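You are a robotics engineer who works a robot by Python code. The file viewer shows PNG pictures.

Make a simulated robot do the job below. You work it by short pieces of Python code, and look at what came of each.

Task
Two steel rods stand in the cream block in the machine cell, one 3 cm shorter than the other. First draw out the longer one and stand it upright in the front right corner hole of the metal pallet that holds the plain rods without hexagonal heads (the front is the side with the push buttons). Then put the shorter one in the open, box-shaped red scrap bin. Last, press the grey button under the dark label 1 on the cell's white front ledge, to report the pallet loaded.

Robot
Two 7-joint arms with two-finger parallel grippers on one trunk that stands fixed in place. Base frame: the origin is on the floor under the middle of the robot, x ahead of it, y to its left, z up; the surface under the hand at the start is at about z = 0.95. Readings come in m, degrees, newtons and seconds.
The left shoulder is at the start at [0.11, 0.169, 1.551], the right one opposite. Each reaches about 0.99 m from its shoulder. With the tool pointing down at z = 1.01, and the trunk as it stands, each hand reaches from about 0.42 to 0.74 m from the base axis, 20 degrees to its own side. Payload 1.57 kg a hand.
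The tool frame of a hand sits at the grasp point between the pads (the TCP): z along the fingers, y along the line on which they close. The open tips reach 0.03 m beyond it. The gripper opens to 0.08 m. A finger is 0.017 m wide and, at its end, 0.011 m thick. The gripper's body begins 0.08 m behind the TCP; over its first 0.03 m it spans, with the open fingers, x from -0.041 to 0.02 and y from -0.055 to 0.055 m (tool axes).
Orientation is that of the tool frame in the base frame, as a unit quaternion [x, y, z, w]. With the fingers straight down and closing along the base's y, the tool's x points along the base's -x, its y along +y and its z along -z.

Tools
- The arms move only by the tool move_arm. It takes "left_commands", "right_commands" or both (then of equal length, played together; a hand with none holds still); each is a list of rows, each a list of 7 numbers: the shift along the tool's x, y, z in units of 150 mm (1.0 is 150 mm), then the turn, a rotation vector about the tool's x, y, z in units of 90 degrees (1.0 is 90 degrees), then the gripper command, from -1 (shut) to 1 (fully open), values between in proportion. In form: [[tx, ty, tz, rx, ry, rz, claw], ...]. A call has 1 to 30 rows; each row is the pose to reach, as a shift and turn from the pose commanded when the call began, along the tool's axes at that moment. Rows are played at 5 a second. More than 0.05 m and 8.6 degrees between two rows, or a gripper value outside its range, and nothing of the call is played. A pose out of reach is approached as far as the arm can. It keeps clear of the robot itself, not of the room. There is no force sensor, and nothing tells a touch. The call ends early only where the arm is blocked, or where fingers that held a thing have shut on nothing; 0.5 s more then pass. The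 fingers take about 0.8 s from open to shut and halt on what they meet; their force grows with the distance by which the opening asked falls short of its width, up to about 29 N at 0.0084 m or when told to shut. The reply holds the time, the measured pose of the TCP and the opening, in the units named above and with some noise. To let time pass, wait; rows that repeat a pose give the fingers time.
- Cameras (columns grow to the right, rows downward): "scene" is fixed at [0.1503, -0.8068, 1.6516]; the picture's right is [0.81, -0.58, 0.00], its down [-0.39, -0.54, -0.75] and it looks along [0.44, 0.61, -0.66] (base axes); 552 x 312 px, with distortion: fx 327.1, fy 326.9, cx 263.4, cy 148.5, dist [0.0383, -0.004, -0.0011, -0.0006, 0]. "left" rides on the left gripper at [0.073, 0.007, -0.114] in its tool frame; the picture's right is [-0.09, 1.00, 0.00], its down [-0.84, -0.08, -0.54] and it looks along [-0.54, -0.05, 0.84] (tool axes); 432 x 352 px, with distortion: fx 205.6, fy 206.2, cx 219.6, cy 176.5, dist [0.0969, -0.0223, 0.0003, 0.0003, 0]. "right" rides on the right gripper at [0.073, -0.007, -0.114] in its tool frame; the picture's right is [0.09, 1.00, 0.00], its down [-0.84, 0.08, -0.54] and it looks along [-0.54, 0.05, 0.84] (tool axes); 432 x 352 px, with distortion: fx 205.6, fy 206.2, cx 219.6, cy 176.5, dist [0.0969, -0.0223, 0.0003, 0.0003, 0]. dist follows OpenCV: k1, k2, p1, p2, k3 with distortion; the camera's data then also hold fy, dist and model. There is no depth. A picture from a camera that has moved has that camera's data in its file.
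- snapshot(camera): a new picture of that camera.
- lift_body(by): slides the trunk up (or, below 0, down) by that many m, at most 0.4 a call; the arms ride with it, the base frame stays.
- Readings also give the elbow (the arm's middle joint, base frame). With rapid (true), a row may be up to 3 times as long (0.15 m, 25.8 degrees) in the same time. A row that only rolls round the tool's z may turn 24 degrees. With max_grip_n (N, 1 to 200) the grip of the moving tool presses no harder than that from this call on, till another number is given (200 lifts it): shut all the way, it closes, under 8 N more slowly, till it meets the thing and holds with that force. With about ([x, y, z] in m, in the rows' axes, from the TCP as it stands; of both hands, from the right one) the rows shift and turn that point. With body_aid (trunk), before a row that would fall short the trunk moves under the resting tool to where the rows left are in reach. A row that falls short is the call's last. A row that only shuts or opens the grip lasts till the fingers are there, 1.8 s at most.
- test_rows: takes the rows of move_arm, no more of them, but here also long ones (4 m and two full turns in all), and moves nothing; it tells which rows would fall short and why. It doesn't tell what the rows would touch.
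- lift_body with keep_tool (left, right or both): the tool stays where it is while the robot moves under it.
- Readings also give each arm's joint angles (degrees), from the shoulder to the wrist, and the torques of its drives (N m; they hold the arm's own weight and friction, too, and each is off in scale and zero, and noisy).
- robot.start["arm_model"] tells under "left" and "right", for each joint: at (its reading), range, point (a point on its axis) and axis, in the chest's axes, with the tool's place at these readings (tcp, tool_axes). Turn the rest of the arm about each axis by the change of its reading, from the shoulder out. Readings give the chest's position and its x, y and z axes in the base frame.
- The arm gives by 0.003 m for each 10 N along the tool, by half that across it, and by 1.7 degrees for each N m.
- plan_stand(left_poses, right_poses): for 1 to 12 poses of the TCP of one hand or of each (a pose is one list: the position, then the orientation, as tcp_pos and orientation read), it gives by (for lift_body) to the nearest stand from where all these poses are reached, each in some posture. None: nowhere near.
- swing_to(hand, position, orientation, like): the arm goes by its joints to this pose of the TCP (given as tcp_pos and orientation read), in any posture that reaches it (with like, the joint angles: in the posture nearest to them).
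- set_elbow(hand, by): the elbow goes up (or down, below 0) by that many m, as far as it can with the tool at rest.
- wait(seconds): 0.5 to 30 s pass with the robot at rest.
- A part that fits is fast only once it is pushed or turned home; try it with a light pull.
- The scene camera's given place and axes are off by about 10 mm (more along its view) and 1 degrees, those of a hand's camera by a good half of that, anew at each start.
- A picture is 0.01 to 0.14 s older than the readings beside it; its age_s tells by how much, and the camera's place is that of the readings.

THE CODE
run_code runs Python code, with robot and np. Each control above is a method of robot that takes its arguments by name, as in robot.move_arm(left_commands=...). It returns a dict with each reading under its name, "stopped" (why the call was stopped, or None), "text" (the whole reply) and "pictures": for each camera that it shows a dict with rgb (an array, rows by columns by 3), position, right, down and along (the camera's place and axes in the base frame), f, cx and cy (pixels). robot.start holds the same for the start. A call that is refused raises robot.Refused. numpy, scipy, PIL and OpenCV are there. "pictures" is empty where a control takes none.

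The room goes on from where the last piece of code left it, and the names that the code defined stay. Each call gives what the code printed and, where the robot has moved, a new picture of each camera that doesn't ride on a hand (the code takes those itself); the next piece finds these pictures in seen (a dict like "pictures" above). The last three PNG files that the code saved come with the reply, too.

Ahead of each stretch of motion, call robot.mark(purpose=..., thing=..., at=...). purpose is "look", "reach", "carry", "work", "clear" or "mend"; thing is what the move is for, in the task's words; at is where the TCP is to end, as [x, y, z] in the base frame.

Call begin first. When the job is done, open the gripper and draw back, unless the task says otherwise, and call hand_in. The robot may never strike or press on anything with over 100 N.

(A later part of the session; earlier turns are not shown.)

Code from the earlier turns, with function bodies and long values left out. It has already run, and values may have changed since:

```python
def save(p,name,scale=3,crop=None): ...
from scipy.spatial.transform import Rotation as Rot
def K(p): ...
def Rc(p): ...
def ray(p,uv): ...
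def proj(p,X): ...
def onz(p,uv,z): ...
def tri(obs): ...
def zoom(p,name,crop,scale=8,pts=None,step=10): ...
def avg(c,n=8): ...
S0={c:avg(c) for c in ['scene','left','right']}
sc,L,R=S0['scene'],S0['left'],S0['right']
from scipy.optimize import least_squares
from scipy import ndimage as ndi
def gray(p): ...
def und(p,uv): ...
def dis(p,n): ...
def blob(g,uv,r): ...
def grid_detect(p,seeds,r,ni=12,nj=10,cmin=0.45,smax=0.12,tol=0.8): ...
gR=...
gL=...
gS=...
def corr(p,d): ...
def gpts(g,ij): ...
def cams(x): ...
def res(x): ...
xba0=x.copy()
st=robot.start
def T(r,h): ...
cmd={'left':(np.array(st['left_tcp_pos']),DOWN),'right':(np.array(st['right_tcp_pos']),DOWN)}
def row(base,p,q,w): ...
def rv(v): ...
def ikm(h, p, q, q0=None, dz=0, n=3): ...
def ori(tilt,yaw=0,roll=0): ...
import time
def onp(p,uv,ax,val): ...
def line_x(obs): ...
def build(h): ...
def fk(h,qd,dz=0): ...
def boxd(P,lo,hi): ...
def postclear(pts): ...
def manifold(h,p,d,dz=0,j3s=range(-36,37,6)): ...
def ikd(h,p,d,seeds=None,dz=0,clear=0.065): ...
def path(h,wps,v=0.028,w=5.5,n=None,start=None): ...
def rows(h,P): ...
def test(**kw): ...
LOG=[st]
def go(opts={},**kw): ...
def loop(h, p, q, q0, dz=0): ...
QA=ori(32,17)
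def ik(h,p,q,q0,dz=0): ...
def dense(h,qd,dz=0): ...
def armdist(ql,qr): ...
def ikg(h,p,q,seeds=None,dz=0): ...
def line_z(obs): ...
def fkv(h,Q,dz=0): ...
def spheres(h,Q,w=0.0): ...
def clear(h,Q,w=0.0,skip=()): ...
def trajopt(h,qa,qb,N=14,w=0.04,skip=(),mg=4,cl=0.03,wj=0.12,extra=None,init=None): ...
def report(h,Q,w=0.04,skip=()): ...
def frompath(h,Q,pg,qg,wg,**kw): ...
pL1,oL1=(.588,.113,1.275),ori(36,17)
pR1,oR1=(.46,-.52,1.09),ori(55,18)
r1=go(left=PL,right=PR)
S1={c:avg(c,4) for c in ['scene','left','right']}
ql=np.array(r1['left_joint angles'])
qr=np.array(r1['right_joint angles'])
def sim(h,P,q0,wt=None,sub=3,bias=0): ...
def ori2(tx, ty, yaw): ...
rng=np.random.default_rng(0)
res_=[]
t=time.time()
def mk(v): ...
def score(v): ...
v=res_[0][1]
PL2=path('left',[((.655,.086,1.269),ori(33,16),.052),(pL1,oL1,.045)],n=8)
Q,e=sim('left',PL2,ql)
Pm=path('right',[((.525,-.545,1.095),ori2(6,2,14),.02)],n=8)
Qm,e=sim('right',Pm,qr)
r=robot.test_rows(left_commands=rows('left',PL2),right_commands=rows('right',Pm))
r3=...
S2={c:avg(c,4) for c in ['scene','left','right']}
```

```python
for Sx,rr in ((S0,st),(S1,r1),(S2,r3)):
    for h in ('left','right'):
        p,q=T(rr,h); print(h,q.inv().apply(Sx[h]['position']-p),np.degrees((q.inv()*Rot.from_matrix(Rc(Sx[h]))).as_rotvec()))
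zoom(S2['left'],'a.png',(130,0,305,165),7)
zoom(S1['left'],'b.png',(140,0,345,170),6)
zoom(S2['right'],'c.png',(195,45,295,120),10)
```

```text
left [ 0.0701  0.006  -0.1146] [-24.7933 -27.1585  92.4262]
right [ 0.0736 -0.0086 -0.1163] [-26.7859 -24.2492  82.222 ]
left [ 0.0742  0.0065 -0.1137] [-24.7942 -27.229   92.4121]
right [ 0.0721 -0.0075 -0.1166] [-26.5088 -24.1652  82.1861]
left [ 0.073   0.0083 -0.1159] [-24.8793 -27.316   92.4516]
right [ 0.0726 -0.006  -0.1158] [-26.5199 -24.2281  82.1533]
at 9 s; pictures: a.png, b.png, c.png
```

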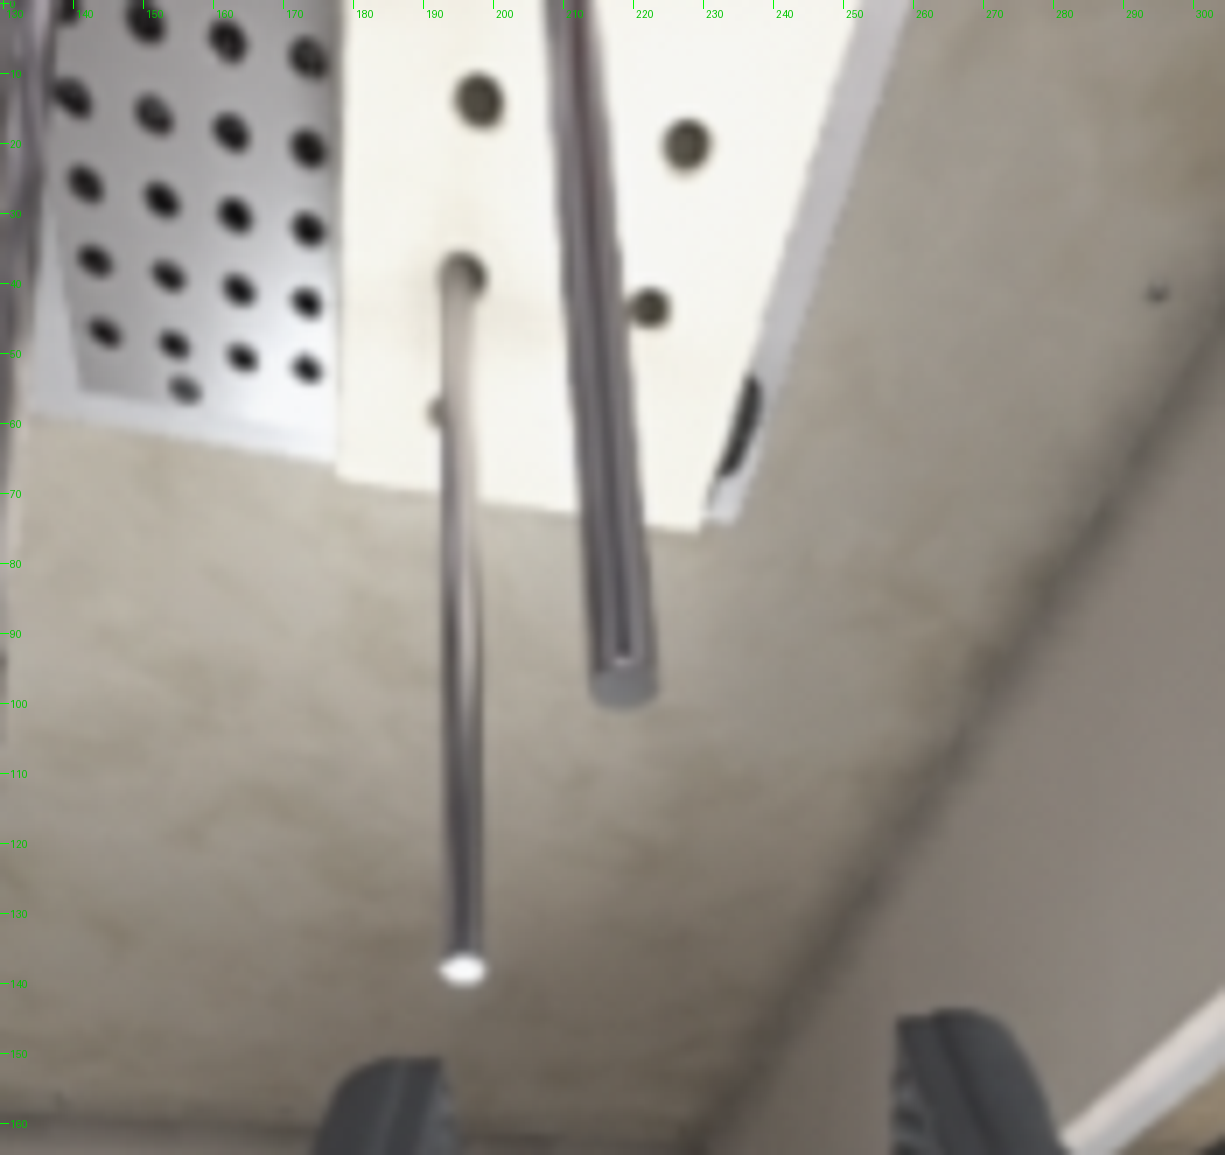

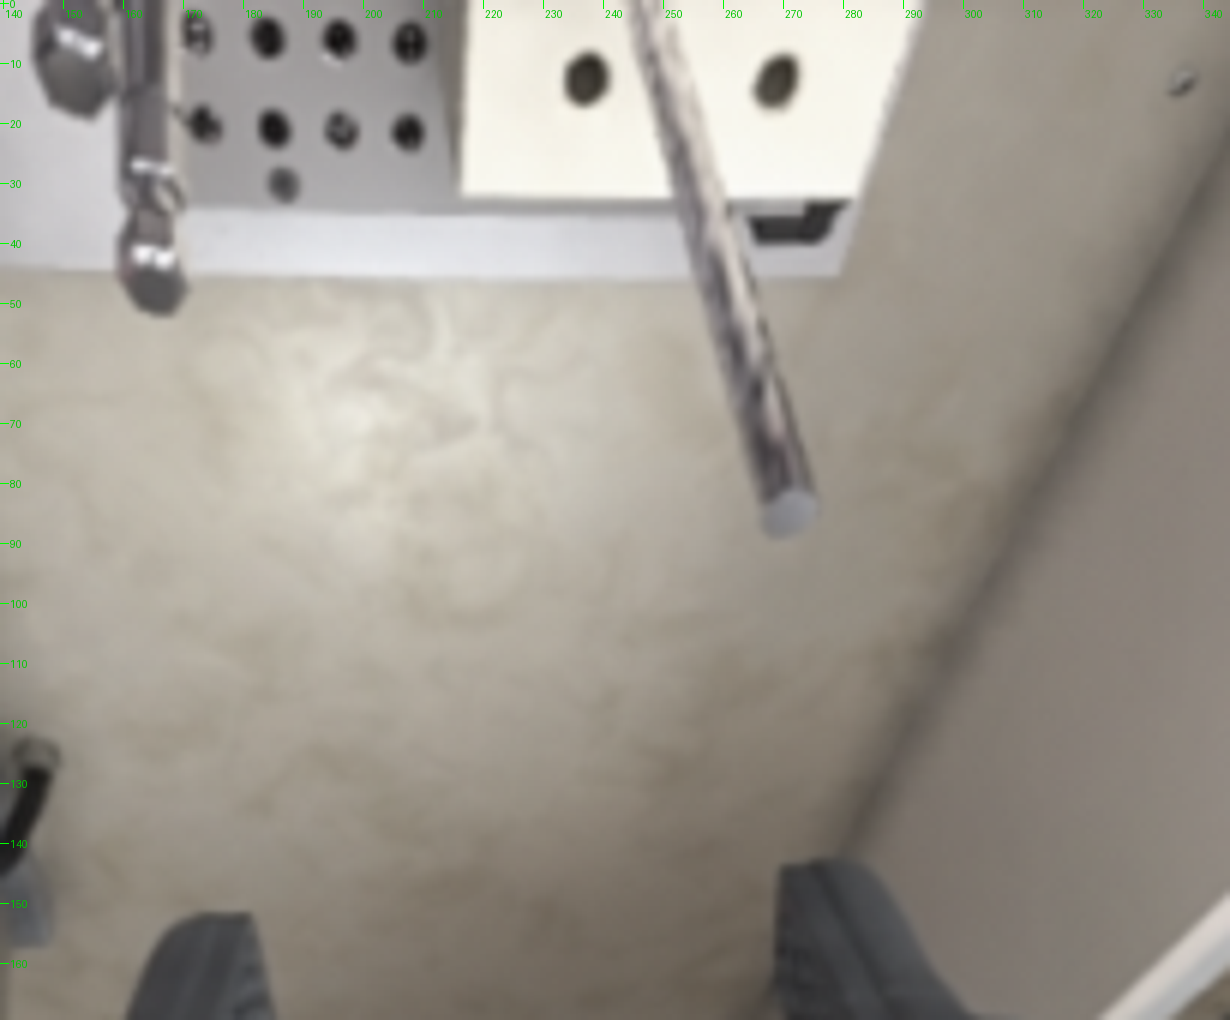

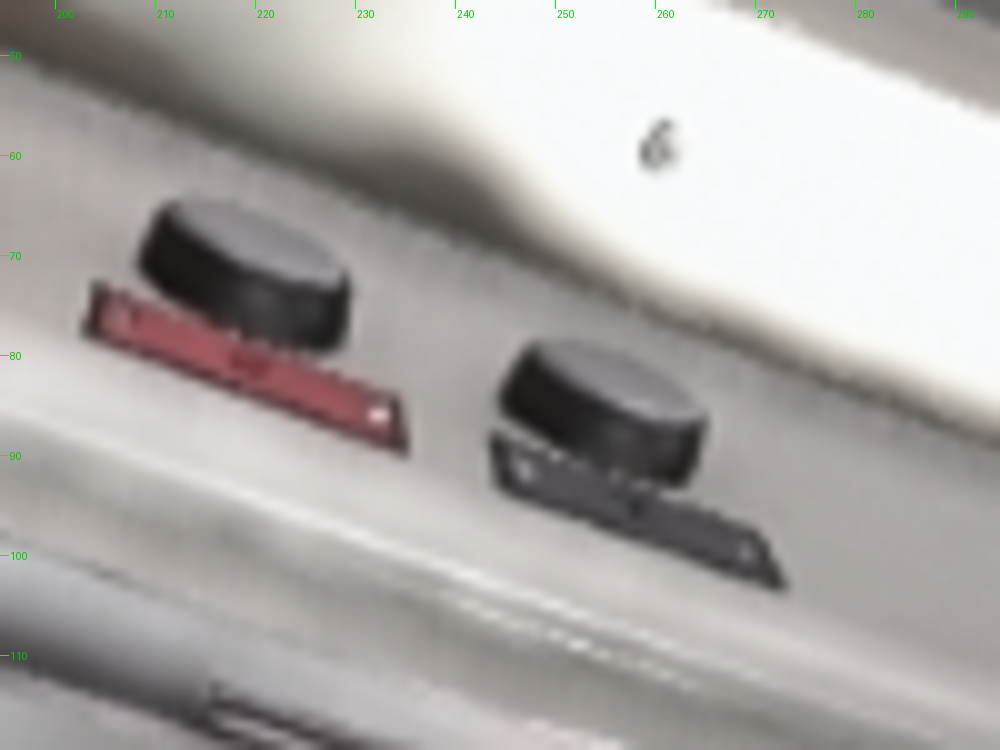

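```python
MN={}
for h,t_ in (('left',[.073,.007,-.114]),('right',[.073,-.007,-.114])):
    MN[h]=(np.array(t_),Rot.from_quat([ (T(rr,h)[1].inv()*Rot.from_matrix(Rc(Sx[h]))).as_quat() for Sx,rr in ((S0,st),(S1,r1),(S2,r3))]).mean())
V={'s':('scene',sc,None)}
for k,(Sx,rr) in enumerate(((S0,st),(S1,r1),(S2,r3))):
    V['l%d'%k]=('left',Sx['left'],T(rr,'left')); V['r%d'%k]=('right',Sx['right'],T(rr,'right'))
GO=[('s','g1',gS,.15),('l0','g1',gL,.2),('r0','g1',gR,.15)]
def ref(v,d,r):
    g=gray(V[v][1]); o={}
    for k,uv in d.items():
        b=blob(g,uv,r); o[k]=b[0] if b is not None and np.linalg.norm(b[0]-uv)<.7 and b[2]<.15 else np.array(uv)
    return o
GO+=[('l0','g2',ref('l0',{(11,1):(229.7,128.6),(11,2):(237.5,128),(11,3):(245.2,127.7),(10,1):(229.2,120.7),(10,2):(237,119.8),(10,3):(244.8,119.2),(9,2):(236.6,111.2),(8,3):(244.7,101.4),(7,3):(244.5,92),(7,2):(236,92.8),(7,1):(227.5,93.6)},3.3),.25),
('l1','g2',ref('l1',{(11,1):(185,21),(11,2):(196.3,21.2),(11,3):(207.4,21.5),(10,1):(184,5.8),(10,2):(196,6),(10,3):(207.7,6.5),(11,0):(173.5,20.3)},4.5),.25),
('l2','g2',ref('l2',{(11,0):(144.5,47),(11,1):(154.5,48.8),(11,2):(164,50.5),(11,3):(173.5,52.2),(10,0):(143,36.8),(10,1):(153.5,39),(10,2):(163.8,41),(10,3):(173.5,42.8),(9,0):(141.7,25.8),(9,1):(152.7,28),(9,2):(163,30.2),(9,3):(173.6,32.3),(8,1):(151.5,16),(8,2):(162.5,18.5),(8,3):(173.6,20.8)},4),.25),
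('l0','g3',ref('l0',{(1,0):(267.3,52.7),(2,0):(266.3,77),(4,0):(264.9,117.2),(1,1):(294.6,49.2),(2,1):(292,73.6),(3,1):(289.8,95.4),(4,1):(287.7,114.5)},5.5),.15),
('l1','g3',ref('l1',{(4,0):(237.2,12.7),(4,1):(269,13)},6),.15),
('l2','g3',ref('l2',{(2,0):(198,13.9),(2,1):(227.7,20.2),(3,1):(222.3,43.5)},5.5),.15),('s','g3',{(0,1):np.array((212.3,93))},.3)]
FO={'Atop':[('s',(211.2,46.8),.5),('l0',(329.5,3.5),.6),('l2',(218.6,97.5),.4)],
'Btop':[('s',(238.8,48.7),.5),('l0',(290.5,136.5),.5),('l1',(270.8,85),.4),('l2',(195.7,138),.3)],
'fs':[('l0',(350.5,119.8),.5),('l1',(336.5,13.3),.5),('l2',(294.8,41.5),.5)],
'bolt':[('l0',(165.5,221.5),1.2),('l1',(110,131),1.2),('l2',(82,109.5),1.2),('s',(379,133),1.2),('r0',(270.3,244.3),1.2)],
'btn1':[('s',(310.7,256),.5),('r0',(212.3,66.2),.6),('r2',(256.5,82.7),.5)],'btn2':[('s',(325.2,271.8),.5),('r0',(187,63.5),.6),('r2',(220.3,68.7),.5)],
'scr':[('s',(300.8,273.7),.5),('r0',(218.5,55.2),.6),('r2',(260.4,59),.6)],
'th1':[('s',(336.3,222.7),.3),('r0',(210,115.7),.5),('r1',(240.2,79.7),.5),('r2',(239.6,157.9),.5)],
'th2':[('s',(357.5,209.2),.3),('r0',(208,149.3),.5),('r1',(223.8,123.3),.5),('r2',(221.4,195.2),.5)]}
PADS={'left':[(.08,-1,1,'t',(167.3,152.8)),(.08,1,1,'t',(284.3,142.3)),(.0599,-1,1,'t',(181.3,151.5)),(.0599,1,1,'t',(269.5,143.7)),(.0441,-1,1,'t',(192.6,150.8)),(.0441,1,1,'t',(257.6,144.6)),(.08,-1,-1,'t',(172.5,171.5)),(.08,1,-1,'t',(282.6,163.3)),(.08,-1,1,'b',(93.8,303)),(.08,1,1,'b',(381.7,288))]}
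def pj(p,Rm,t,X):
    Y=(np.atleast_2d(X)-t)@Rm; x=Y[:,0]/Y[:,2]; y=Y[:,1]/Y[:,2]; r2=x*x+y*y; k1,k2,p1,p2,_=p['dist']; f=1+k1*r2+k2*r2*r2
    return np.c_[p['f']*(x*f+2*p1*x*y+p2*(r2+2*x*x))+p['cx'],p['fy']*(y*f+p1*(r2+2*y*y)+2*p2*x*y)+p['cy']]
def BA(use='tcp',sp=.001,sr=.15,show=True):
    par={'scene':np.zeros(6),'left':np.zeros(6),'right':np.zeros(6),'g1':xba0[18:24].copy(),'g2':np.array([.565,.033,.981,0,.0172,.016]),'g3':np.array([.592,.114,1.029,0,.032,.04]),'pad':np.array([.025,-.06,0,0])}
    base={}
    for v,(h,p,tp) in V.items():
        if tp is None or use=='pic': base[v]=(Rc(p),np.array(p['position']))
        else: base[v]=((tp[1]*MN[h][1]).as_matrix(),tp[0]+tp[1].apply(MN[h][0]))
        if tp is not None: par['v'+v]=np.zeros(6)
    for n,o in FO.items(): par[n]=tri([(V[v][1],uv) for v,uv,_ in o])[0]
    keys=list(par); ix=np.cumsum([0]+[len(par[k]) for k in keys])
    def un(x): return {k:x[ix[i]:ix[i+1]] for i,k in enumerate(keys)}
    def cm(P):
        o={}
        for v,(h,p,tp) in V.items():
            R0,t0=base[v]; d=P[h]; R1=R0@rv(d[3:]); t1=t0+R0@d[:3]
            if tp is not None: e=P['v'+v]; R1=rv(e[3:])@R1; t1=t1+e[:3]
            o[v]=(p,R1,t1)
        return o
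    def f(x):
        P=un(x); c=cm(P); r=[]
        for v,g,G,s in GO: r.append(((pj(*c[v],gpts(P[g],list(G.keys())))-np.array(list(G.values())))/s).ravel())
        for n,o in FO.items():
            for v,uv,s in o: r.append((pj(*c[v],P[n])[0]-uv)/s)
        for h,L_ in PADS.items():
            R0=MN[h][1].as_matrix(); d=P[h]; pd=P['pad']
            X=np.array([[.0085*sx,sy*(w/2+pd[2 if k=='t' else 3]),pd[0 if k=='t' else 1]] for w,sy,sx,k,uv in L_])
            r.append(((pj(S0[h],R0@rv(d[3:]),MN[h][0]+R0@d[:3],X)-np.array([l[4] for l in L_]))/[.7,2.0]).ravel())
        r+=[P['scene']/np.r_[.007,.007,.012,np.radians([.7]*3)]]+[P[h]/np.r_[.004,.004,.007,np.radians([.5]*3)] for h in ('left','right')]
        r+=[P[k]/np.r_[[sp]*3,np.radians([sr]*3)] for k in keys if k[0]=='v']
        r.append((P['g2'][2:]-P['g1'][2:])/[.0003,.003,.00002,.00002])
        return np.concatenate(r)
    s=least_squares(f,np.concatenate([par[k] for k in keys]),x_scale=.01,loss='soft_l1',f_scale=2,max_nfev=25); P=un(s.x); SD=un(np.sqrt(np.diag(np.linalg.inv(s.jac.T@s.jac))))
    print(use,'chi2',2*s.cost,len(s.fun))
    if show:
        for k in keys: print(k,P[k] if len(P[k])!=6 or k[0]=='g' else np.r_[P[k][:3]*1000,np.degrees(P[k][3:])].round(2),(SD[k][:3]*1000).round(1))
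    CC={}
    for v,(p,R1,t1) in cm(P).items():
        q=dict(p); q['position']=t1; q['right'],q['down'],q['along']=R1.T; CC[v]=q
    return P,CC
Pp,_=BA('pic'); P,CC=BA('tcp')
```

```text
pic chi2 1860.1345334113742 532
scene [-4.46 -7.   -1.15  0.46 -0.27 -0.03] [4.1 4.1 6. ]
left [-2.66 -0.51  3.57 -0.01 -0.02  0.01] [1.  2.3 2.7]
right [-2.89  0.01  3.57 -0.02 -0.15 -0.01] [3.2 2.6 3.5]
g1 [ 0.5633 -0.2     0.9783  0.0012  0.0171  0.016 ] [2.2 1.8 3.6]
g2 [0.5638 0.0328 0.9795 0.     0.0171 0.016 ] [2.2 1.5 3.6]
g3 [ 0.5913  0.1116  1.0268 -0.0002  0.0314  0.0398] [2.3 1.5 3.5]
pad [ 0.0249 -0.0614  0.0005  0.0018] [ 5.  22.2  1.2]
vl0 [-3.45 -0.89 -0.99 -0.02  0.09 -0.01] [1.8 0.9 1. ]
vr0 [ 2.66 -1.91 -2.44 -0.11 -0.05 -0.07] [1.5 1.3 1.9]
vl1 [ 1.66  1.4   0.83  0.04 -0.04  0.01] [1.2 0.9 0.9]
vr1 [ 0.02 -0.01 -0.01 -0.    0.   -0.  ] [0.9 0.9 1. ]
vl2 [ 2.25  0.68  1.12  0.01 -0.06  0.  ] [1.4 0.9 1. ]
vr2 [-0.4  -0.69 -0.41 -0.02  0.01 -0.  ] [0.9 0.9 1. ]
Atop [0.5976 0.1203 1.1993] [4.2 4.2 8.8]
Btop [0.706  0.1171 1.1674] [6.3 3.4 8. ]
fs [0.8567 0.4434 0.7219] [ 9.4 13.7 20.7]
bolt [ 1.1541 -0.2172  0.8159] [7.5 3.7 6.7]
btn1 [ 0.5149 -0.496   0.8638] [ 3.1  3.7 10.3]
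btn2 [ 0.5154 -0.5527  0.8624] [ 3.3  3.5 12.3]
scr [ 0.4971 -0.4848  0.7723] [ 3.2  3.9 14. ]
th1 [ 0.6024 -0.4904  0.9365] [3.9 3.8 8. ]
th2 [ 0.6869 -0.4899  0.9338] [4.7 3.7 7.5]
tcp chi2 831.4817451613924 532
scene [-4.73 -5.13 -4.15  0.5  -0.28 -0.15] [4.  3.5 5.7]
left [-4.52 -2.67  6.62 -0.   -0.04  0.08] [0.6 1.7 2.2]
right [-2.38 -0.13  5.91 -0.09 -0.17  0.01] [3.  2.4 3. ]
g1 [ 0.5635 -0.1985  0.9764 -0.0005  0.017   0.0159] [1.7 1.6 2.8]
g2 [0.5639 0.0327 0.9766 0.0001 0.017  0.0159] [1.7 1.3 2.8]
g3 [ 0.5914  0.1113  1.0234 -0.0001  0.0318  0.0398] [1.7 1.3 2.5]
pad [ 0.0263 -0.0658  0.0014  0.0033] [3.5 6.7 0.7]
vl0 [-0.37 -0.3  -0.92  0.02  0.05 -0.03] [0.9 0.8 0.9]
vr0 [ 2.03 -0.06 -2.13 -0.08 -0.09 -0.1 ] [1.2 0.9 1.6]
vl1 [-0.35  1.23 -0.48  0.1   0.04 -0.  ] [0.8 0.9 0.8]
vr1 [ 0.76 -0.24  0.32 -0.   -0.02 -0.01] [1.  0.9 1. ]
vl2 [ 0.47  2.59  0.58 -0.02 -0.09  0.01] [0.9 1.2 0.9]
vr2 [-0.41 -0.64 -1.17 -0.04  0.02  0.01] [0.9 0.9 1.2]
Atop [0.597  0.1189 1.2047] [4.1 2.6 4.3]
Btop [0.7034 0.1149 1.1692] [5.2 3.  6.6]
fs [0.8575 0.4413 0.7212] [ 7.2 10.4 15. ]
bolt [ 1.1539 -0.217   0.816 ] [7.  3.6 6.2]
btn1 [ 0.5159 -0.4953  0.8646] [2.6 3.3 7.3]
btn2 [ 0.5162 -0.5522  0.8631] [2.8 3.3 8.6]
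scr [ 0.4982 -0.4843  0.773 ] [ 2.7  3.3 10. ]
th1 [ 0.6033 -0.4901  0.9378] [3.1 3.4 5.6]
th2 [ 0.6873 -0.4892  0.9353] [4.5 3.5 6.1]
at 9 s; pictures: none, as the robot has not moved
```

```python
import scipy.optimize as so
def least_squares(f,x0,**k):
    global lastsol
    if k.get('loss')=='soft_l1':
        x=x0.copy()
        for it in range(8):
            f0=f(x); J=np.array([(f(x+e*1e-6)-f0)/1e-6 for e in np.eye(len(x))]).T
            w=np.ones(len(f0)) if it<4 else (1+(f0/2)**2)**-.25
            x=x-np.linalg.lstsq(J*w[:,None],f0*w,rcond=None)[0]
        lastsol=so.OptimizeResult(x=x,jac=J,fun=f(x),cost=.5*(f(x)**2).sum()); return lastsol
    return so.least_squares(f,x0,**k)
Pp,_=BA('pic'); P,CC=BA('tcp'); print(np.where(np.abs(lastsol.fun)>2.5),lastsol.fun[np.abs(lastsol.fun)>2.5])
```

```text
pic chi2 155.93075813562325 532
scene [-3.15  2.19 -3.21  0.79 -0.11 -0.46] [3.5 2.9 5. ]
left [-4.18 -3.93 10.94 -0.16 -0.22  0.1 ] [0.4 1.6 1.9]
right [-3.13  0.57 12.85 -0.2  -0.59 -0.1 ] [2.7 2.1 2.5]
g1 [ 0.5675 -0.2007  0.9733 -0.0001  0.0171  0.0159] [1.5 1.4 2.4]
g2 [ 0.5676  0.031   0.9734 -0.0013  0.0171  0.0159] [1.5 1.1 2.4]
g3 [ 0.5957  0.11    1.0196 -0.0014  0.0319  0.04  ] [1.5 1.  2.2]
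pad [ 0.0305 -0.069   0.0011  0.001 ] [3.2 2.2 0.6]
vl0 [-0.9  -0.07  0.05 -0.    0.06  0.04] [0.9 0.7 0.8]
vr0 [ 0.05  0.32 -0.28  0.03  0.01 -0.01] [0.8 0.8 0.9]
vl1 [ 0.15  0.56  0.37  0.03 -0.03 -0.06] [0.8 0.7 0.7]
vr1 [ 0.13  0.16  0.11  0.02 -0.02  0.  ] [0.9 0.8 1. ]
vl2 [ 0.53 -0.32 -0.32 -0.06 -0.04 -0.02] [0.8 0.8 0.8]
vr2 [ 0.05 -0.66  0.09 -0.09 -0.02 -0.02] [0.9 0.8 0.9]
Atop [0.5928 0.1123 1.2104] [1.5 0.8 1.8]
Btop [0.6939 0.1067 1.1823] [1.6 0.8 2. ]
fs [0.8491 0.4179 0.7472] [4.7 5.5 8.4]
bolt [ 1.149  -0.2179  0.8225] [5.7 3.  5.2]
btn1 [ 0.5191 -0.4998  0.8783] [2.2 2.8 4.3]
btn2 [ 0.519  -0.5543  0.8796] [2.3 3.  4. ]
scr [ 0.5029 -0.489   0.788 ] [2.3 2.9 4.9]
th1 [ 0.601  -0.4963  0.9526] [2.3 2.7 3.4]
th2 [ 0.6802 -0.4963  0.9514] [2.7 2.8 3.5]
tcp chi2 153.51149405680104 532
scene [-2.35  0.13 -2.7   0.81 -0.17 -0.49] [3.5 2.9 5. ]
left [-4.24 -1.87  9.26 -0.16 -0.17  0.04] [0.4 1.5 1.9]
right [-3.26  3.01  9.41 -0.37 -0.47 -0.08] [2.7 2.1 2.5]
g1 [ 0.5675 -0.2003  0.9764  0.0008  0.017   0.0159] [1.5 1.4 2.4]
g2 [ 0.5674  0.0308  0.9764 -0.0001  0.017   0.0159] [1.5 1.1 2.4]
g3 [0.5952 0.1095 1.0229 0.0004 0.0318 0.0398] [1.5 1.  2.2]
pad [ 0.0265 -0.072   0.0007  0.0005] [3.2 2.2 0.6]
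vl0 [ 0.17 -0.85 -0.12 -0.02  0.03  0.06] [0.9 0.7 0.8]
vr0 [-0.2  -0.11 -0.13  0.01  0.03 -0.03] [0.8 0.8 0.9]
vl1 [-0.59  0.37 -0.76 -0.01  0.   -0.04] [0.8 0.7 0.7]
vr1 [ 0.47  0.11  0.27  0.02 -0.07 -0.01] [0.9 0.8 0.9]
vl2 [ 0.25  0.53  0.72 -0.   -0.05 -0.03] [0.8 0.8 0.8]
vr2 [-0.05 -0.11  0.   -0.05 -0.01  0.02] [0.9 0.8 0.9]
Atop [0.5921 0.1118 1.2133] [1.5 0.8 1.8]
Btop [0.693  0.1064 1.1851] [1.6 0.8 2. ]
fs [0.8483 0.4178 0.7493] [4.7 5.6 8.4]
bolt [ 1.1479 -0.2169  0.8258] [5.7 3.  5.2]
btn1 [ 0.5195 -0.4987  0.8813] [2.2 2.8 4.2]
btn2 [ 0.5194 -0.5533  0.8827] [2.3 3.  4. ]
scr [ 0.5034 -0.4878  0.7913] [2.3 2.9 4.9]
th1 [ 0.6013 -0.4952  0.9552] [2.3 2.7 3.4]
th2 [ 0.6802 -0.4952  0.9544] [2.7 2.8 3.5]
(array([], dtype=int64),) []
at 9 s; pictures: none, as the robot has not moved
```

```python
cmd['left']=(T(r3,'left')[0],cmd['left'][1]); cmd['right']=(T(r3,'right')[0],cmd['right'][1])
CH=np.array(r3['chest position'])
pA=np.array([.5938,.1096,1.142])
PL3=path('left',[((.593,.1105,1.21),ori(33,17),.036),(pA,QA,.028)],n=12)
PR3=path('right',[(pR1,oR1,0)],n=12)
Ql,e=sim('left',PL3,r3['left_joint angles']); report('left',Ql,.036,skip=('A',))
Qr,e2=sim('right',PR3,r3['right_joint angles']); report('right',Qr,.02); print(e.max(),e2.max())
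r=robot.test_rows(left_commands=rows('left',PL3),right_commands=rows('right',PR3)); assert 'every row' in r['text'],r['text']
assert e.max()<.002 and e2.max()<.003 and Qr[-1,1]<20
robot.mark(purpose='reach',thing='the longer steel rod in the cream block',at=list(pA))
r4=go(left=PL3,right=PR3)
S3={c:avg(c,4) for c in ['scene','left','right']}
for c in S3: save(S3[c],c+'.png',3)
```

```text
[0.586 0.112 1.275] tilt 36 az 17 [-15.  17. -31.  32. -95. -37. -20.] lpost 0.044
[0.587 0.112 1.265] tilt 35 az 17 [-15.  17. -31.  32. -94. -37. -19.] lpost 0.044
[0.588 0.111 1.252] tilt 34 az 17 [-14.  16. -31.  32. -93. -36. -18.] lpost 0.044
[0.588 0.111 1.239] tilt 34 az 17 [-13.  15. -32.  32. -92. -36. -17.] lpost 0.044
[0.589 0.111 1.226] tilt 33 az 17 [-13.  14. -32.  32. -91. -35. -17.] hex 0.043
[0.589 0.11  1.213] tilt 33 az 17 [-12.  14. -33.  32. -90. -35. -16.] hex 0.04
[0.589 0.11  1.2  ] tilt 33 az 17 [-12.  13. -33.  32. -89. -34. -15.] hex 0.036
[0.589 0.11  1.187] tilt 32 az 17 [-11.  12. -34.  32. -88. -33. -14.] hex 0.031
[0.59  0.11  1.175] tilt 32 az 17 [-10.  11. -34.  31. -87. -33. -14.] hex 0.028
[0.59  0.11  1.162] tilt 32 az 17 [-10.  11. -35.  31. -86. -32. -13.] hex 0.022
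[0.59  0.11  1.151] tilt 32 az 17 [ -9.  10. -35.  31. -85. -32. -12.] hex 0.021
[0.59  0.11  1.146] tilt 32 az 17 [ -9.  10. -35.  31. -85. -31. -12.] hex 0.018
[ 0.519 -0.544  1.102] tilt 8 az 18 [  0.  21.  34.   9.  35. -37. -64.] rpost 0.075
[ 0.514 -0.542  1.101] tilt 12 az 18 [ -1.  19.  37.  10.  45. -37. -64.] rpost 0.075
[ 0.507 -0.54   1.1  ] tilt 17 az 17 [  6.  16.  37.  13.  62. -37. -57.] rpost 0.076
[ 0.501 -0.537  1.099] tilt 21 az 17 [ 12.  14.  37.  15.  72. -36. -54.] rpost 0.079
[ 0.495 -0.535  1.099] tilt 26 az 17 [ 17.  13.  37.  16.  81. -34. -53.] rpost 0.083
[ 0.488 -0.533  1.098] tilt 31 az 17 [ 21.  12.  37.  17.  88. -33. -53.] binR 0.084
[ 0.482 -0.53   1.097] tilt 35 az 17 [ 25.  11.  36.  17.  94. -32. -54.] binR 0.084
[ 0.476 -0.528  1.096] tilt 40 az 17 [ 29.  10.  35.  18.  99. -31. -56.] binR 0.084
[ 0.47  -0.525  1.096] tilt 45 az 18 [ 33.   9.  34.  18. 103. -30. -59.] binR 0.085
[ 0.463 -0.523  1.095] tilt 49 az 18 [ 37.   8.  33.  19. 106. -29. -62.] binR 0.086
[ 0.458 -0.521  1.094] tilt 53 az 18 [ 40.   8.  32.  19. 108. -29. -65.] binR 0.087
[ 0.456 -0.52   1.094] tilt 55 az 18 [ 41.   8.  31.  19. 109. -29. -67.] binR 0.088
1.462996905769735e-07 0.00015899568768423686
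left err mm [-2.8  1.2 -0.2] deg [ 0.0194  0.0803 -0.003 ]
right err mm [ 0.2  2.1 -0.5] deg [-0.0685 -0.112  -0.147 ]
None
clock: 12.2
left_tcp_pos: [0.591, 0.1108, 1.1418]
left_orientation: [-0.142, 0.951, 0.041, 0.272]
left_grip_width: 0.0269
left_joint angles: [-11.6, 9.9, -30.6, 31.8, -79.2, -33.0, -11.9]
left_joint torques: [-0.12, 11.31, -1.57, 0.61, 0.17, 0.47, -0.02]
left_elbow: [0.3089, -0.0125, 1.2676]
right_tcp_pos: [0.4602, -0.5179, 1.0895]
right_orientation: [-0.138, 0.876, 0.071, 0.457]
right_grip_width: 0.0
right_joint angles: [50.9, 8.6, 24.4, 21.1, 98.8, -29.9, -63.0]
right_joint torques: [0.05, 10.3, 3.76, 1.93, 1.55, 0.39, -0.16]
right_elbow: [0.1234, -0.4456, 1.1906]
left joints allow a turn about the tool's z of: [160.0, -180.0]
right joints allow a turn about the tool's z of: [240.0, -110.0]
trunk travel left (down, up): [-0.859, 0.031]
chest position: [0.0026, -0.0011, 1.4579]
chest axes: [[1.0, 0.0, -0.0019], [0.0, 1.0, 0.0014], [0.0019, -0.0014, 1.0]]
at 12 s; pictures: scene, scene.png, left.png, right.png
```

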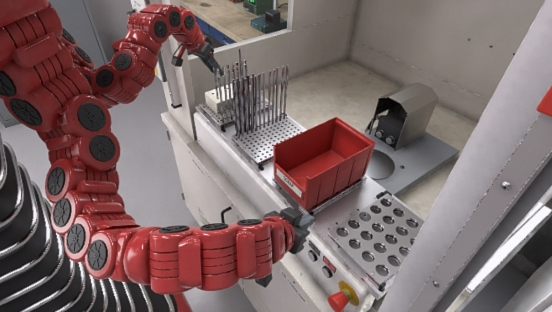

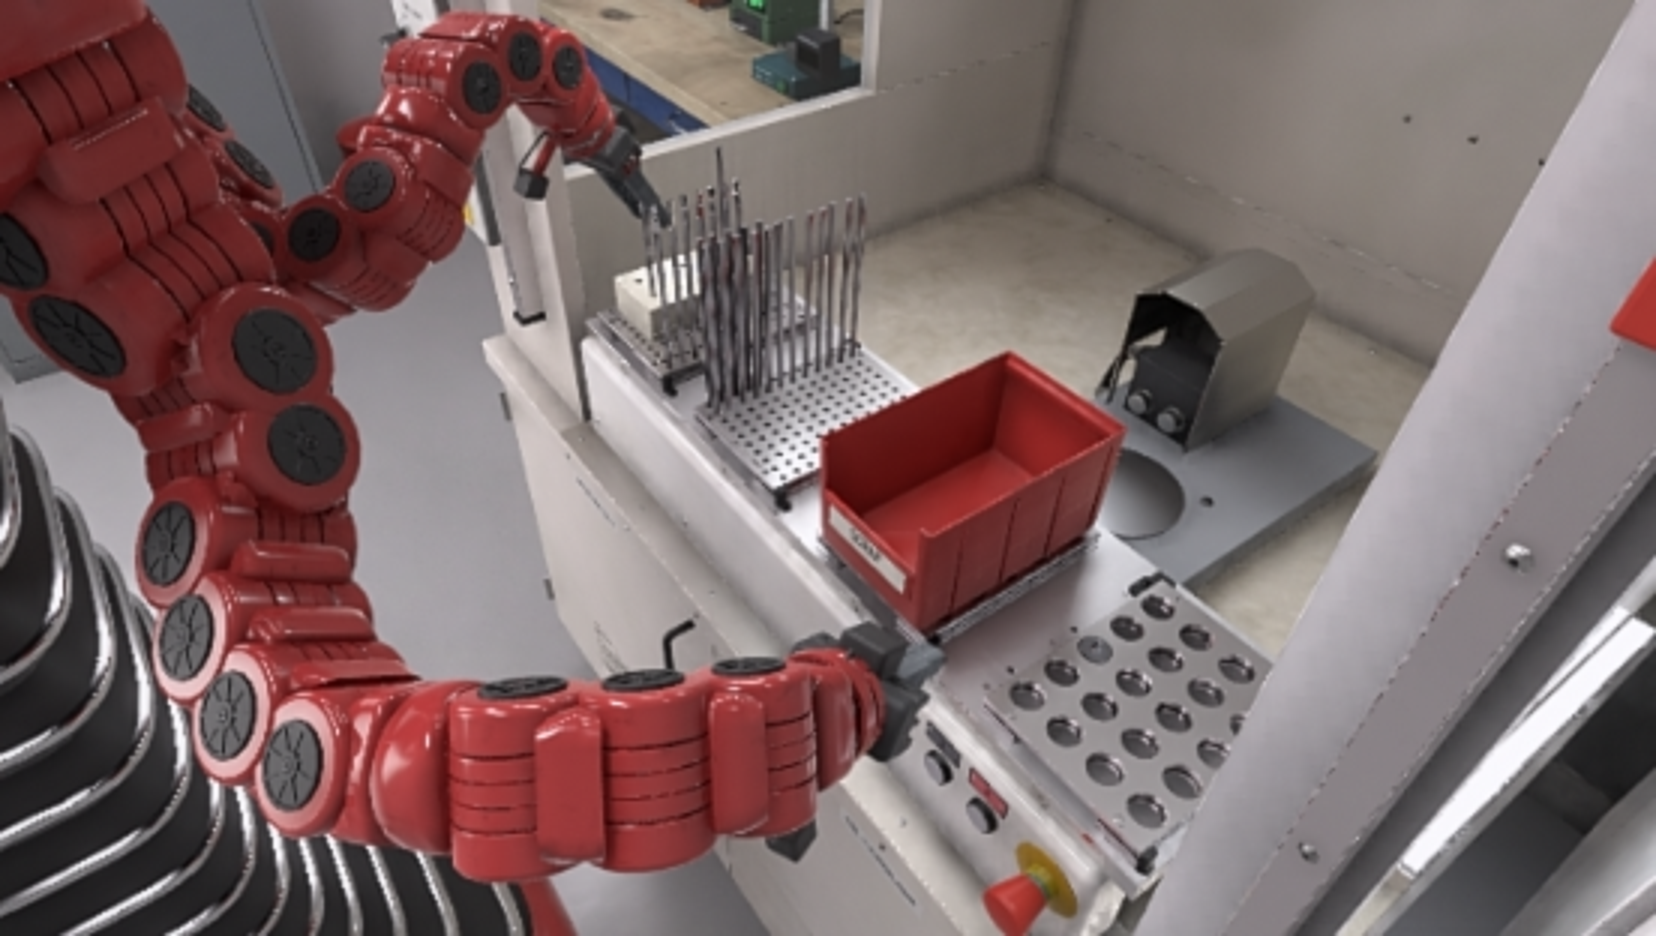

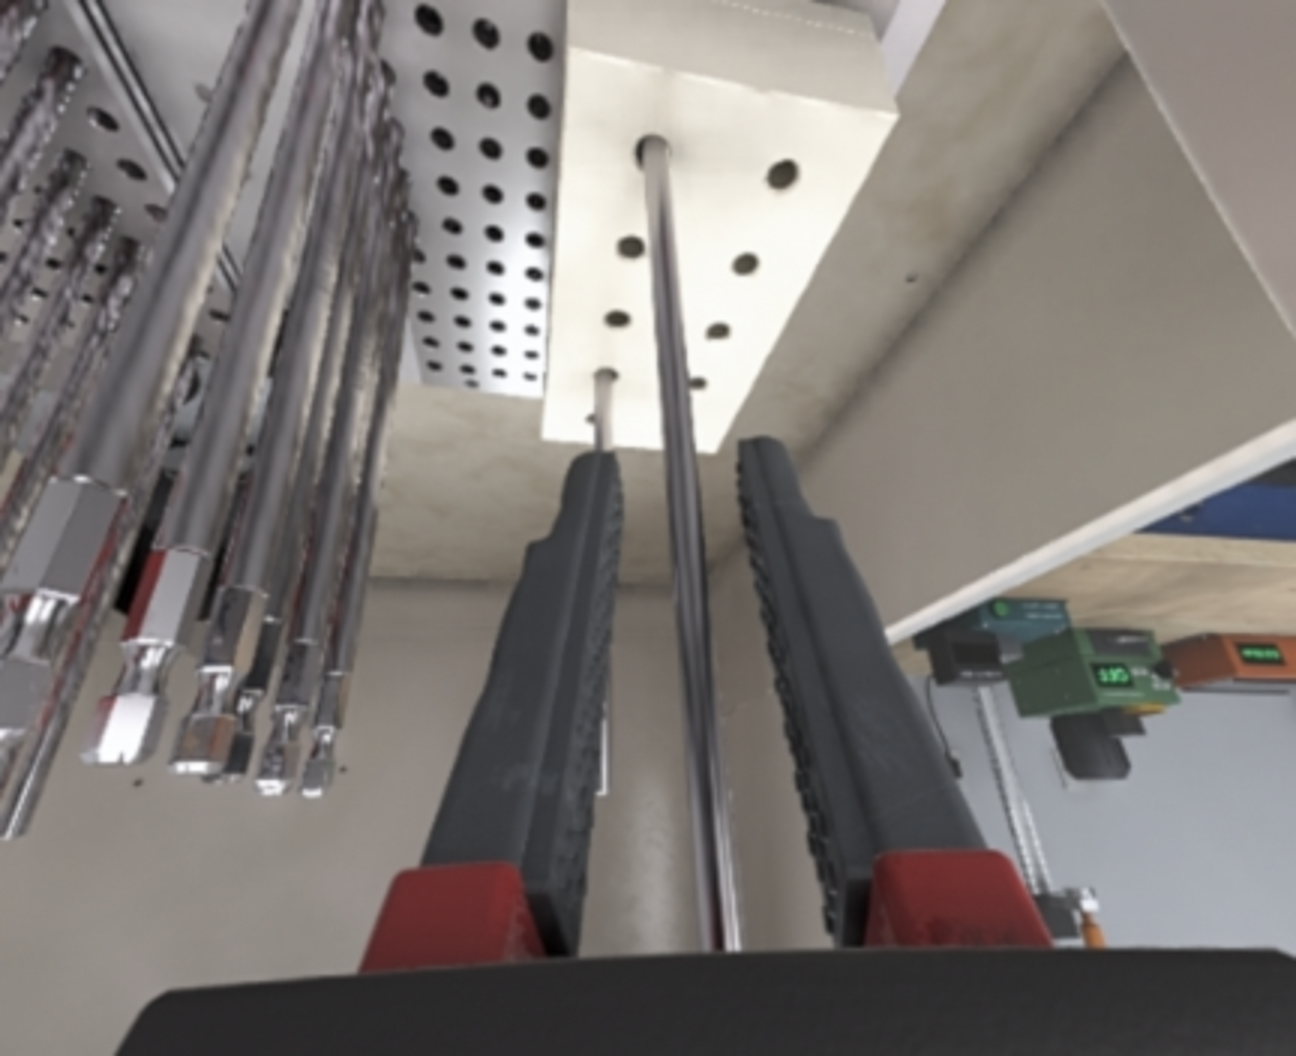

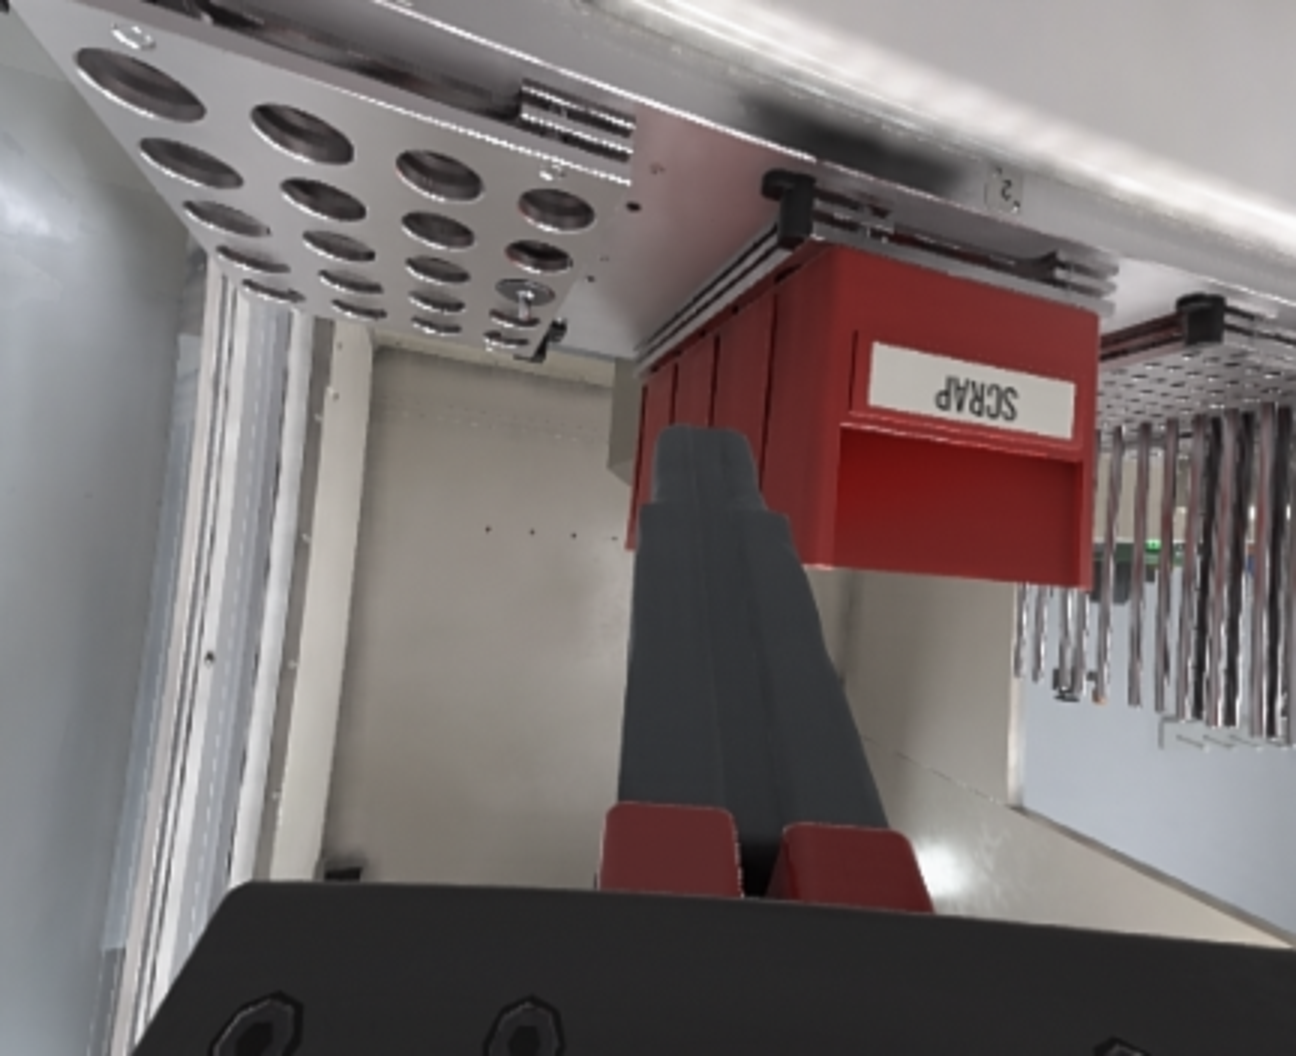

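```python
def camof(h,pic,tp):
    R0=(tp[1]*MN[h][1]).as_matrix(); t0=tp[0]+tp[1].apply(MN[h][0]); d=P[h]
    q=dict(pic); q['position']=t0+R0@d[:3]; q['right'],q['down'],q['along']=(R0@rv(d[3:])).T; return q
def toolof(h,cam):
    d=P[h]; R0=Rc(cam)@rv(d[3:]).T; t0=cam['position']-R0@d[:3]; q=Rot.from_matrix(R0)*MN[h][1].inv(); return t0-q.apply(MN[h][0]),q
def rect(cam,c,z,half=.008,res=.00025):
    a=np.arange(-half,half+1e-9,res); X,Y=np.meshgrid(a+c[0],a+c[1],indexing='ij')
    uv=pj(cam,Rc(cam),cam['position'],np.c_[X.ravel(),Y.ravel(),np.full(X.size,z)])
    g=gray(cam)
    if uv.min()<0 or uv[:,0].max()>g.shape[1]-1 or uv[:,1].max()>g.shape[0]-1: return None
    return ndi.map_coordinates(g,[uv[:,1],uv[:,0]],order=1).reshape(X.shape),X,Y
def holes(cam,g,ijs,rad=.0037,tol=.003,smax=.12):
    out={}
    for ij in ijs:
        c0=gpts(g,[ij])[0]; c=c0.copy(); ok=True
        for it in range(3):
            o=rect(cam,c,g[2],half=rad*2.2)
            if o is None: ok=False;break
            w,X,Y=o; d=np.hypot(X-c[0],Y-c[1]); ring=(d>rad*1.75)&(d<rad*2.15); bg=np.median(w[ring])
            a=np.clip(bg-w,0,None)*(d<rad*1.75); m=a.max()
            if m<.35*bg: ok=False;break
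            a=np.clip(a-.2*m,0,.3*m); c[:2]=(a*X).sum()/a.sum(),(a*Y).sum()/a.sum()
        if ok and np.std(w[ring])/m<smax and np.linalg.norm(c-c0)<tol and (a[d<rad*.8]>.25*m).mean()>.85: out[ij]=proj(cam,c)[0]
    return out
c3=camof('left',S3['left'],T(r4,'left'))
h2=holes(c3,P['g2'],[(i,j) for i in range(12) for j in range(4)]); h3=holes(c3,P['g3'],[(1,0),(2,0),(0,1),(1,1),(2,1)],rad=.0042,smax=.2)
print(len(h2),len(h3))
V['l3']=('left',S3['left'],T(r4,'left')); GO+=[('l3','g2',h2,.2),('l3','g3',h3,.15)]
FO['fs'].append(('l3',(303.5,92.2),.5))
V['r3']=('right',S3['right'],T(r4,'right')); FO['th1'].append(('r3',(210.7,68.4),.5)); FO['th2'].append(('r3',(196.3,92.5),.5))
P,CC=BA('tcp')
tp=toolof('left',CC['l3']); Ah=gpts(P['g3'],[(0,0)])[0]
print('tool',tp[0]); print('top',tp[1].inv().apply(P['Atop']-tp[0]),'hole',tp[1].inv().apply(Ah-tp[0]),'mid',tp[1].inv().apply(Ah+(P['Atop']-Ah)*.625-tp[0]))
zoom(S3['left'],'a.png',(125,0,305,165),7,pts=list(h2.values())+list(h3.values())+list(proj(CC['l3'],np.linspace(Ah,P['Atop'],10))))
zoom(S3['right'],'b.png',(355,85,432,160),12,pts=proj(CC['r3'],gpts(P['g1'],[(i,j) for i in range(4) for j in range(4)])))
```

```text
0 0
Traceback (most recent call last):
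  File "code31", line 32, in <module>
    P,CC=BA('tcp')
         ~~^^^^^^^
  File "code28", line 62, in BA
    s=least_squares(f,np.concatenate([par[k] for k in keys]),x_scale=.01,loss='soft_l1',f_scale=2,max_nfev=25); P=un(s.x); SD=un(np.sqrt(np.diag(np.linalg.inv(s.jac.T@s.jac))))
  File "code29", line 8, in least_squares
    f0=f(x); J=np.array([(f(x+e*1e-6)-f0)/1e-6 for e in np.eye(len(x))]).T
  File "code28", line 51, in f
    for v,g,G,s in GO: r.append(((pj(*c[v],gpts(P[g],list(G.keys())))-np.array(list(G.values())))/s).ravel())
                                  ~~~~~~~~~~~~~~~~~~~~~~~~~~~~~~~~~~~^~~~~~~~~~~~~~~~~~~~~~~~~~~
ValueError: operands could not be broadcast together with shapes (0,2) (0,)
at 12 s; pictures: none, as the robot has not moved
```

```python
GO=GO[:-2]
print(P['left'],P['g2'])
zoom(S3['left'],'a.png',(125,0,305,165),7,pts=list(proj(c3,gpts(P['g2'],[(i,j) for i in range(12) for j in range(4)])))+list(proj(c3,gpts(P['g3'],[(i,j) for i in range(5) for j in range(2)]))))
w,X,Y=rect(c3,gpts(P['g2'],[(4,2)])[0],P['g2'][2]); print(w[::4,::4].round())
```

```text
[-0.0042 -0.0019  0.0093 -0.0028 -0.003   0.0007] [ 0.5674  0.0308  0.9764 -0.0001  0.017   0.0159]
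[[156. 157. 159. 160. 160. 162. 163. 162. 158. 158. 163. 167. 169. 169.
  169. 170. 170.]
 [156. 157. 159. 160. 161. 162. 156. 141. 125. 121. 131. 151. 165. 170.
  171. 171. 171.]
 [156. 157. 159. 160. 161. 151. 117.  76.  62.  64.  81. 111. 146. 166.
  171. 172. 172.]
 [155. 157. 159. 160. 156. 124.  69.  34.  31.  35.  46.  72. 117. 156.
  171. 173. 173.]
 [155. 157. 158. 159. 145. 100.  48.  30.  32.  31.  31.  49.  94. 145.
  170. 173. 174.]
 [155. 156. 158. 157. 140.  94.  47.  28.  28.  28.  26.  41.  88. 143.
  170. 174. 175.]
 [154. 156. 157. 157. 143. 105.  61.  32.  26.  26.  24.  46. 101. 152.
  172. 174. 176.]
 [155. 156. 157. 158. 151. 128.  91.  55.  35.  34.  41.  73. 127. 165.
  174. 175. 177.]
 [155. 156. 157. 158. 158. 150. 129. 102.  82.  77.  87. 118. 155. 172.
  175. 176. 178.]
 [155. 156. 157. 159. 161. 161. 155. 145. 139. 136. 140. 156. 169. 173.
  175. 177. 179.]
 [155. 157. 158. 159. 162. 164. 165. 163. 163. 167. 168. 170. 173. 174.
  176. 177. 179.]
 [156. 158. 159. 160. 162. 164. 166. 167. 168. 170. 171. 172. 173. 175.
  176. 179. 181.]
 [157. 159. 160. 161. 163. 165. 166. 168. 169. 170. 171. 172. 174. 176.
  178. 180. 182.]
 [158. 160. 161. 162. 165. 167. 168. 170. 170. 172. 173. 174. 175. 178.
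  180. 182. 184.]
 [159. 161. 162. 163. 166. 168. 169. 171. 172. 173. 175. 176. 177. 179.
  181. 183. 184.]
 [160. 162. 163. 165. 167. 169. 170. 172. 174. 176. 177. 178. 179. 181.
  183. 185. 186.]
 [161. 163. 165. 167. 169. 170. 172. 175. 175. 177. 179. 181. 182. 183.
  185. 187. 188.]]
at 12 s; pictures: a.png
```

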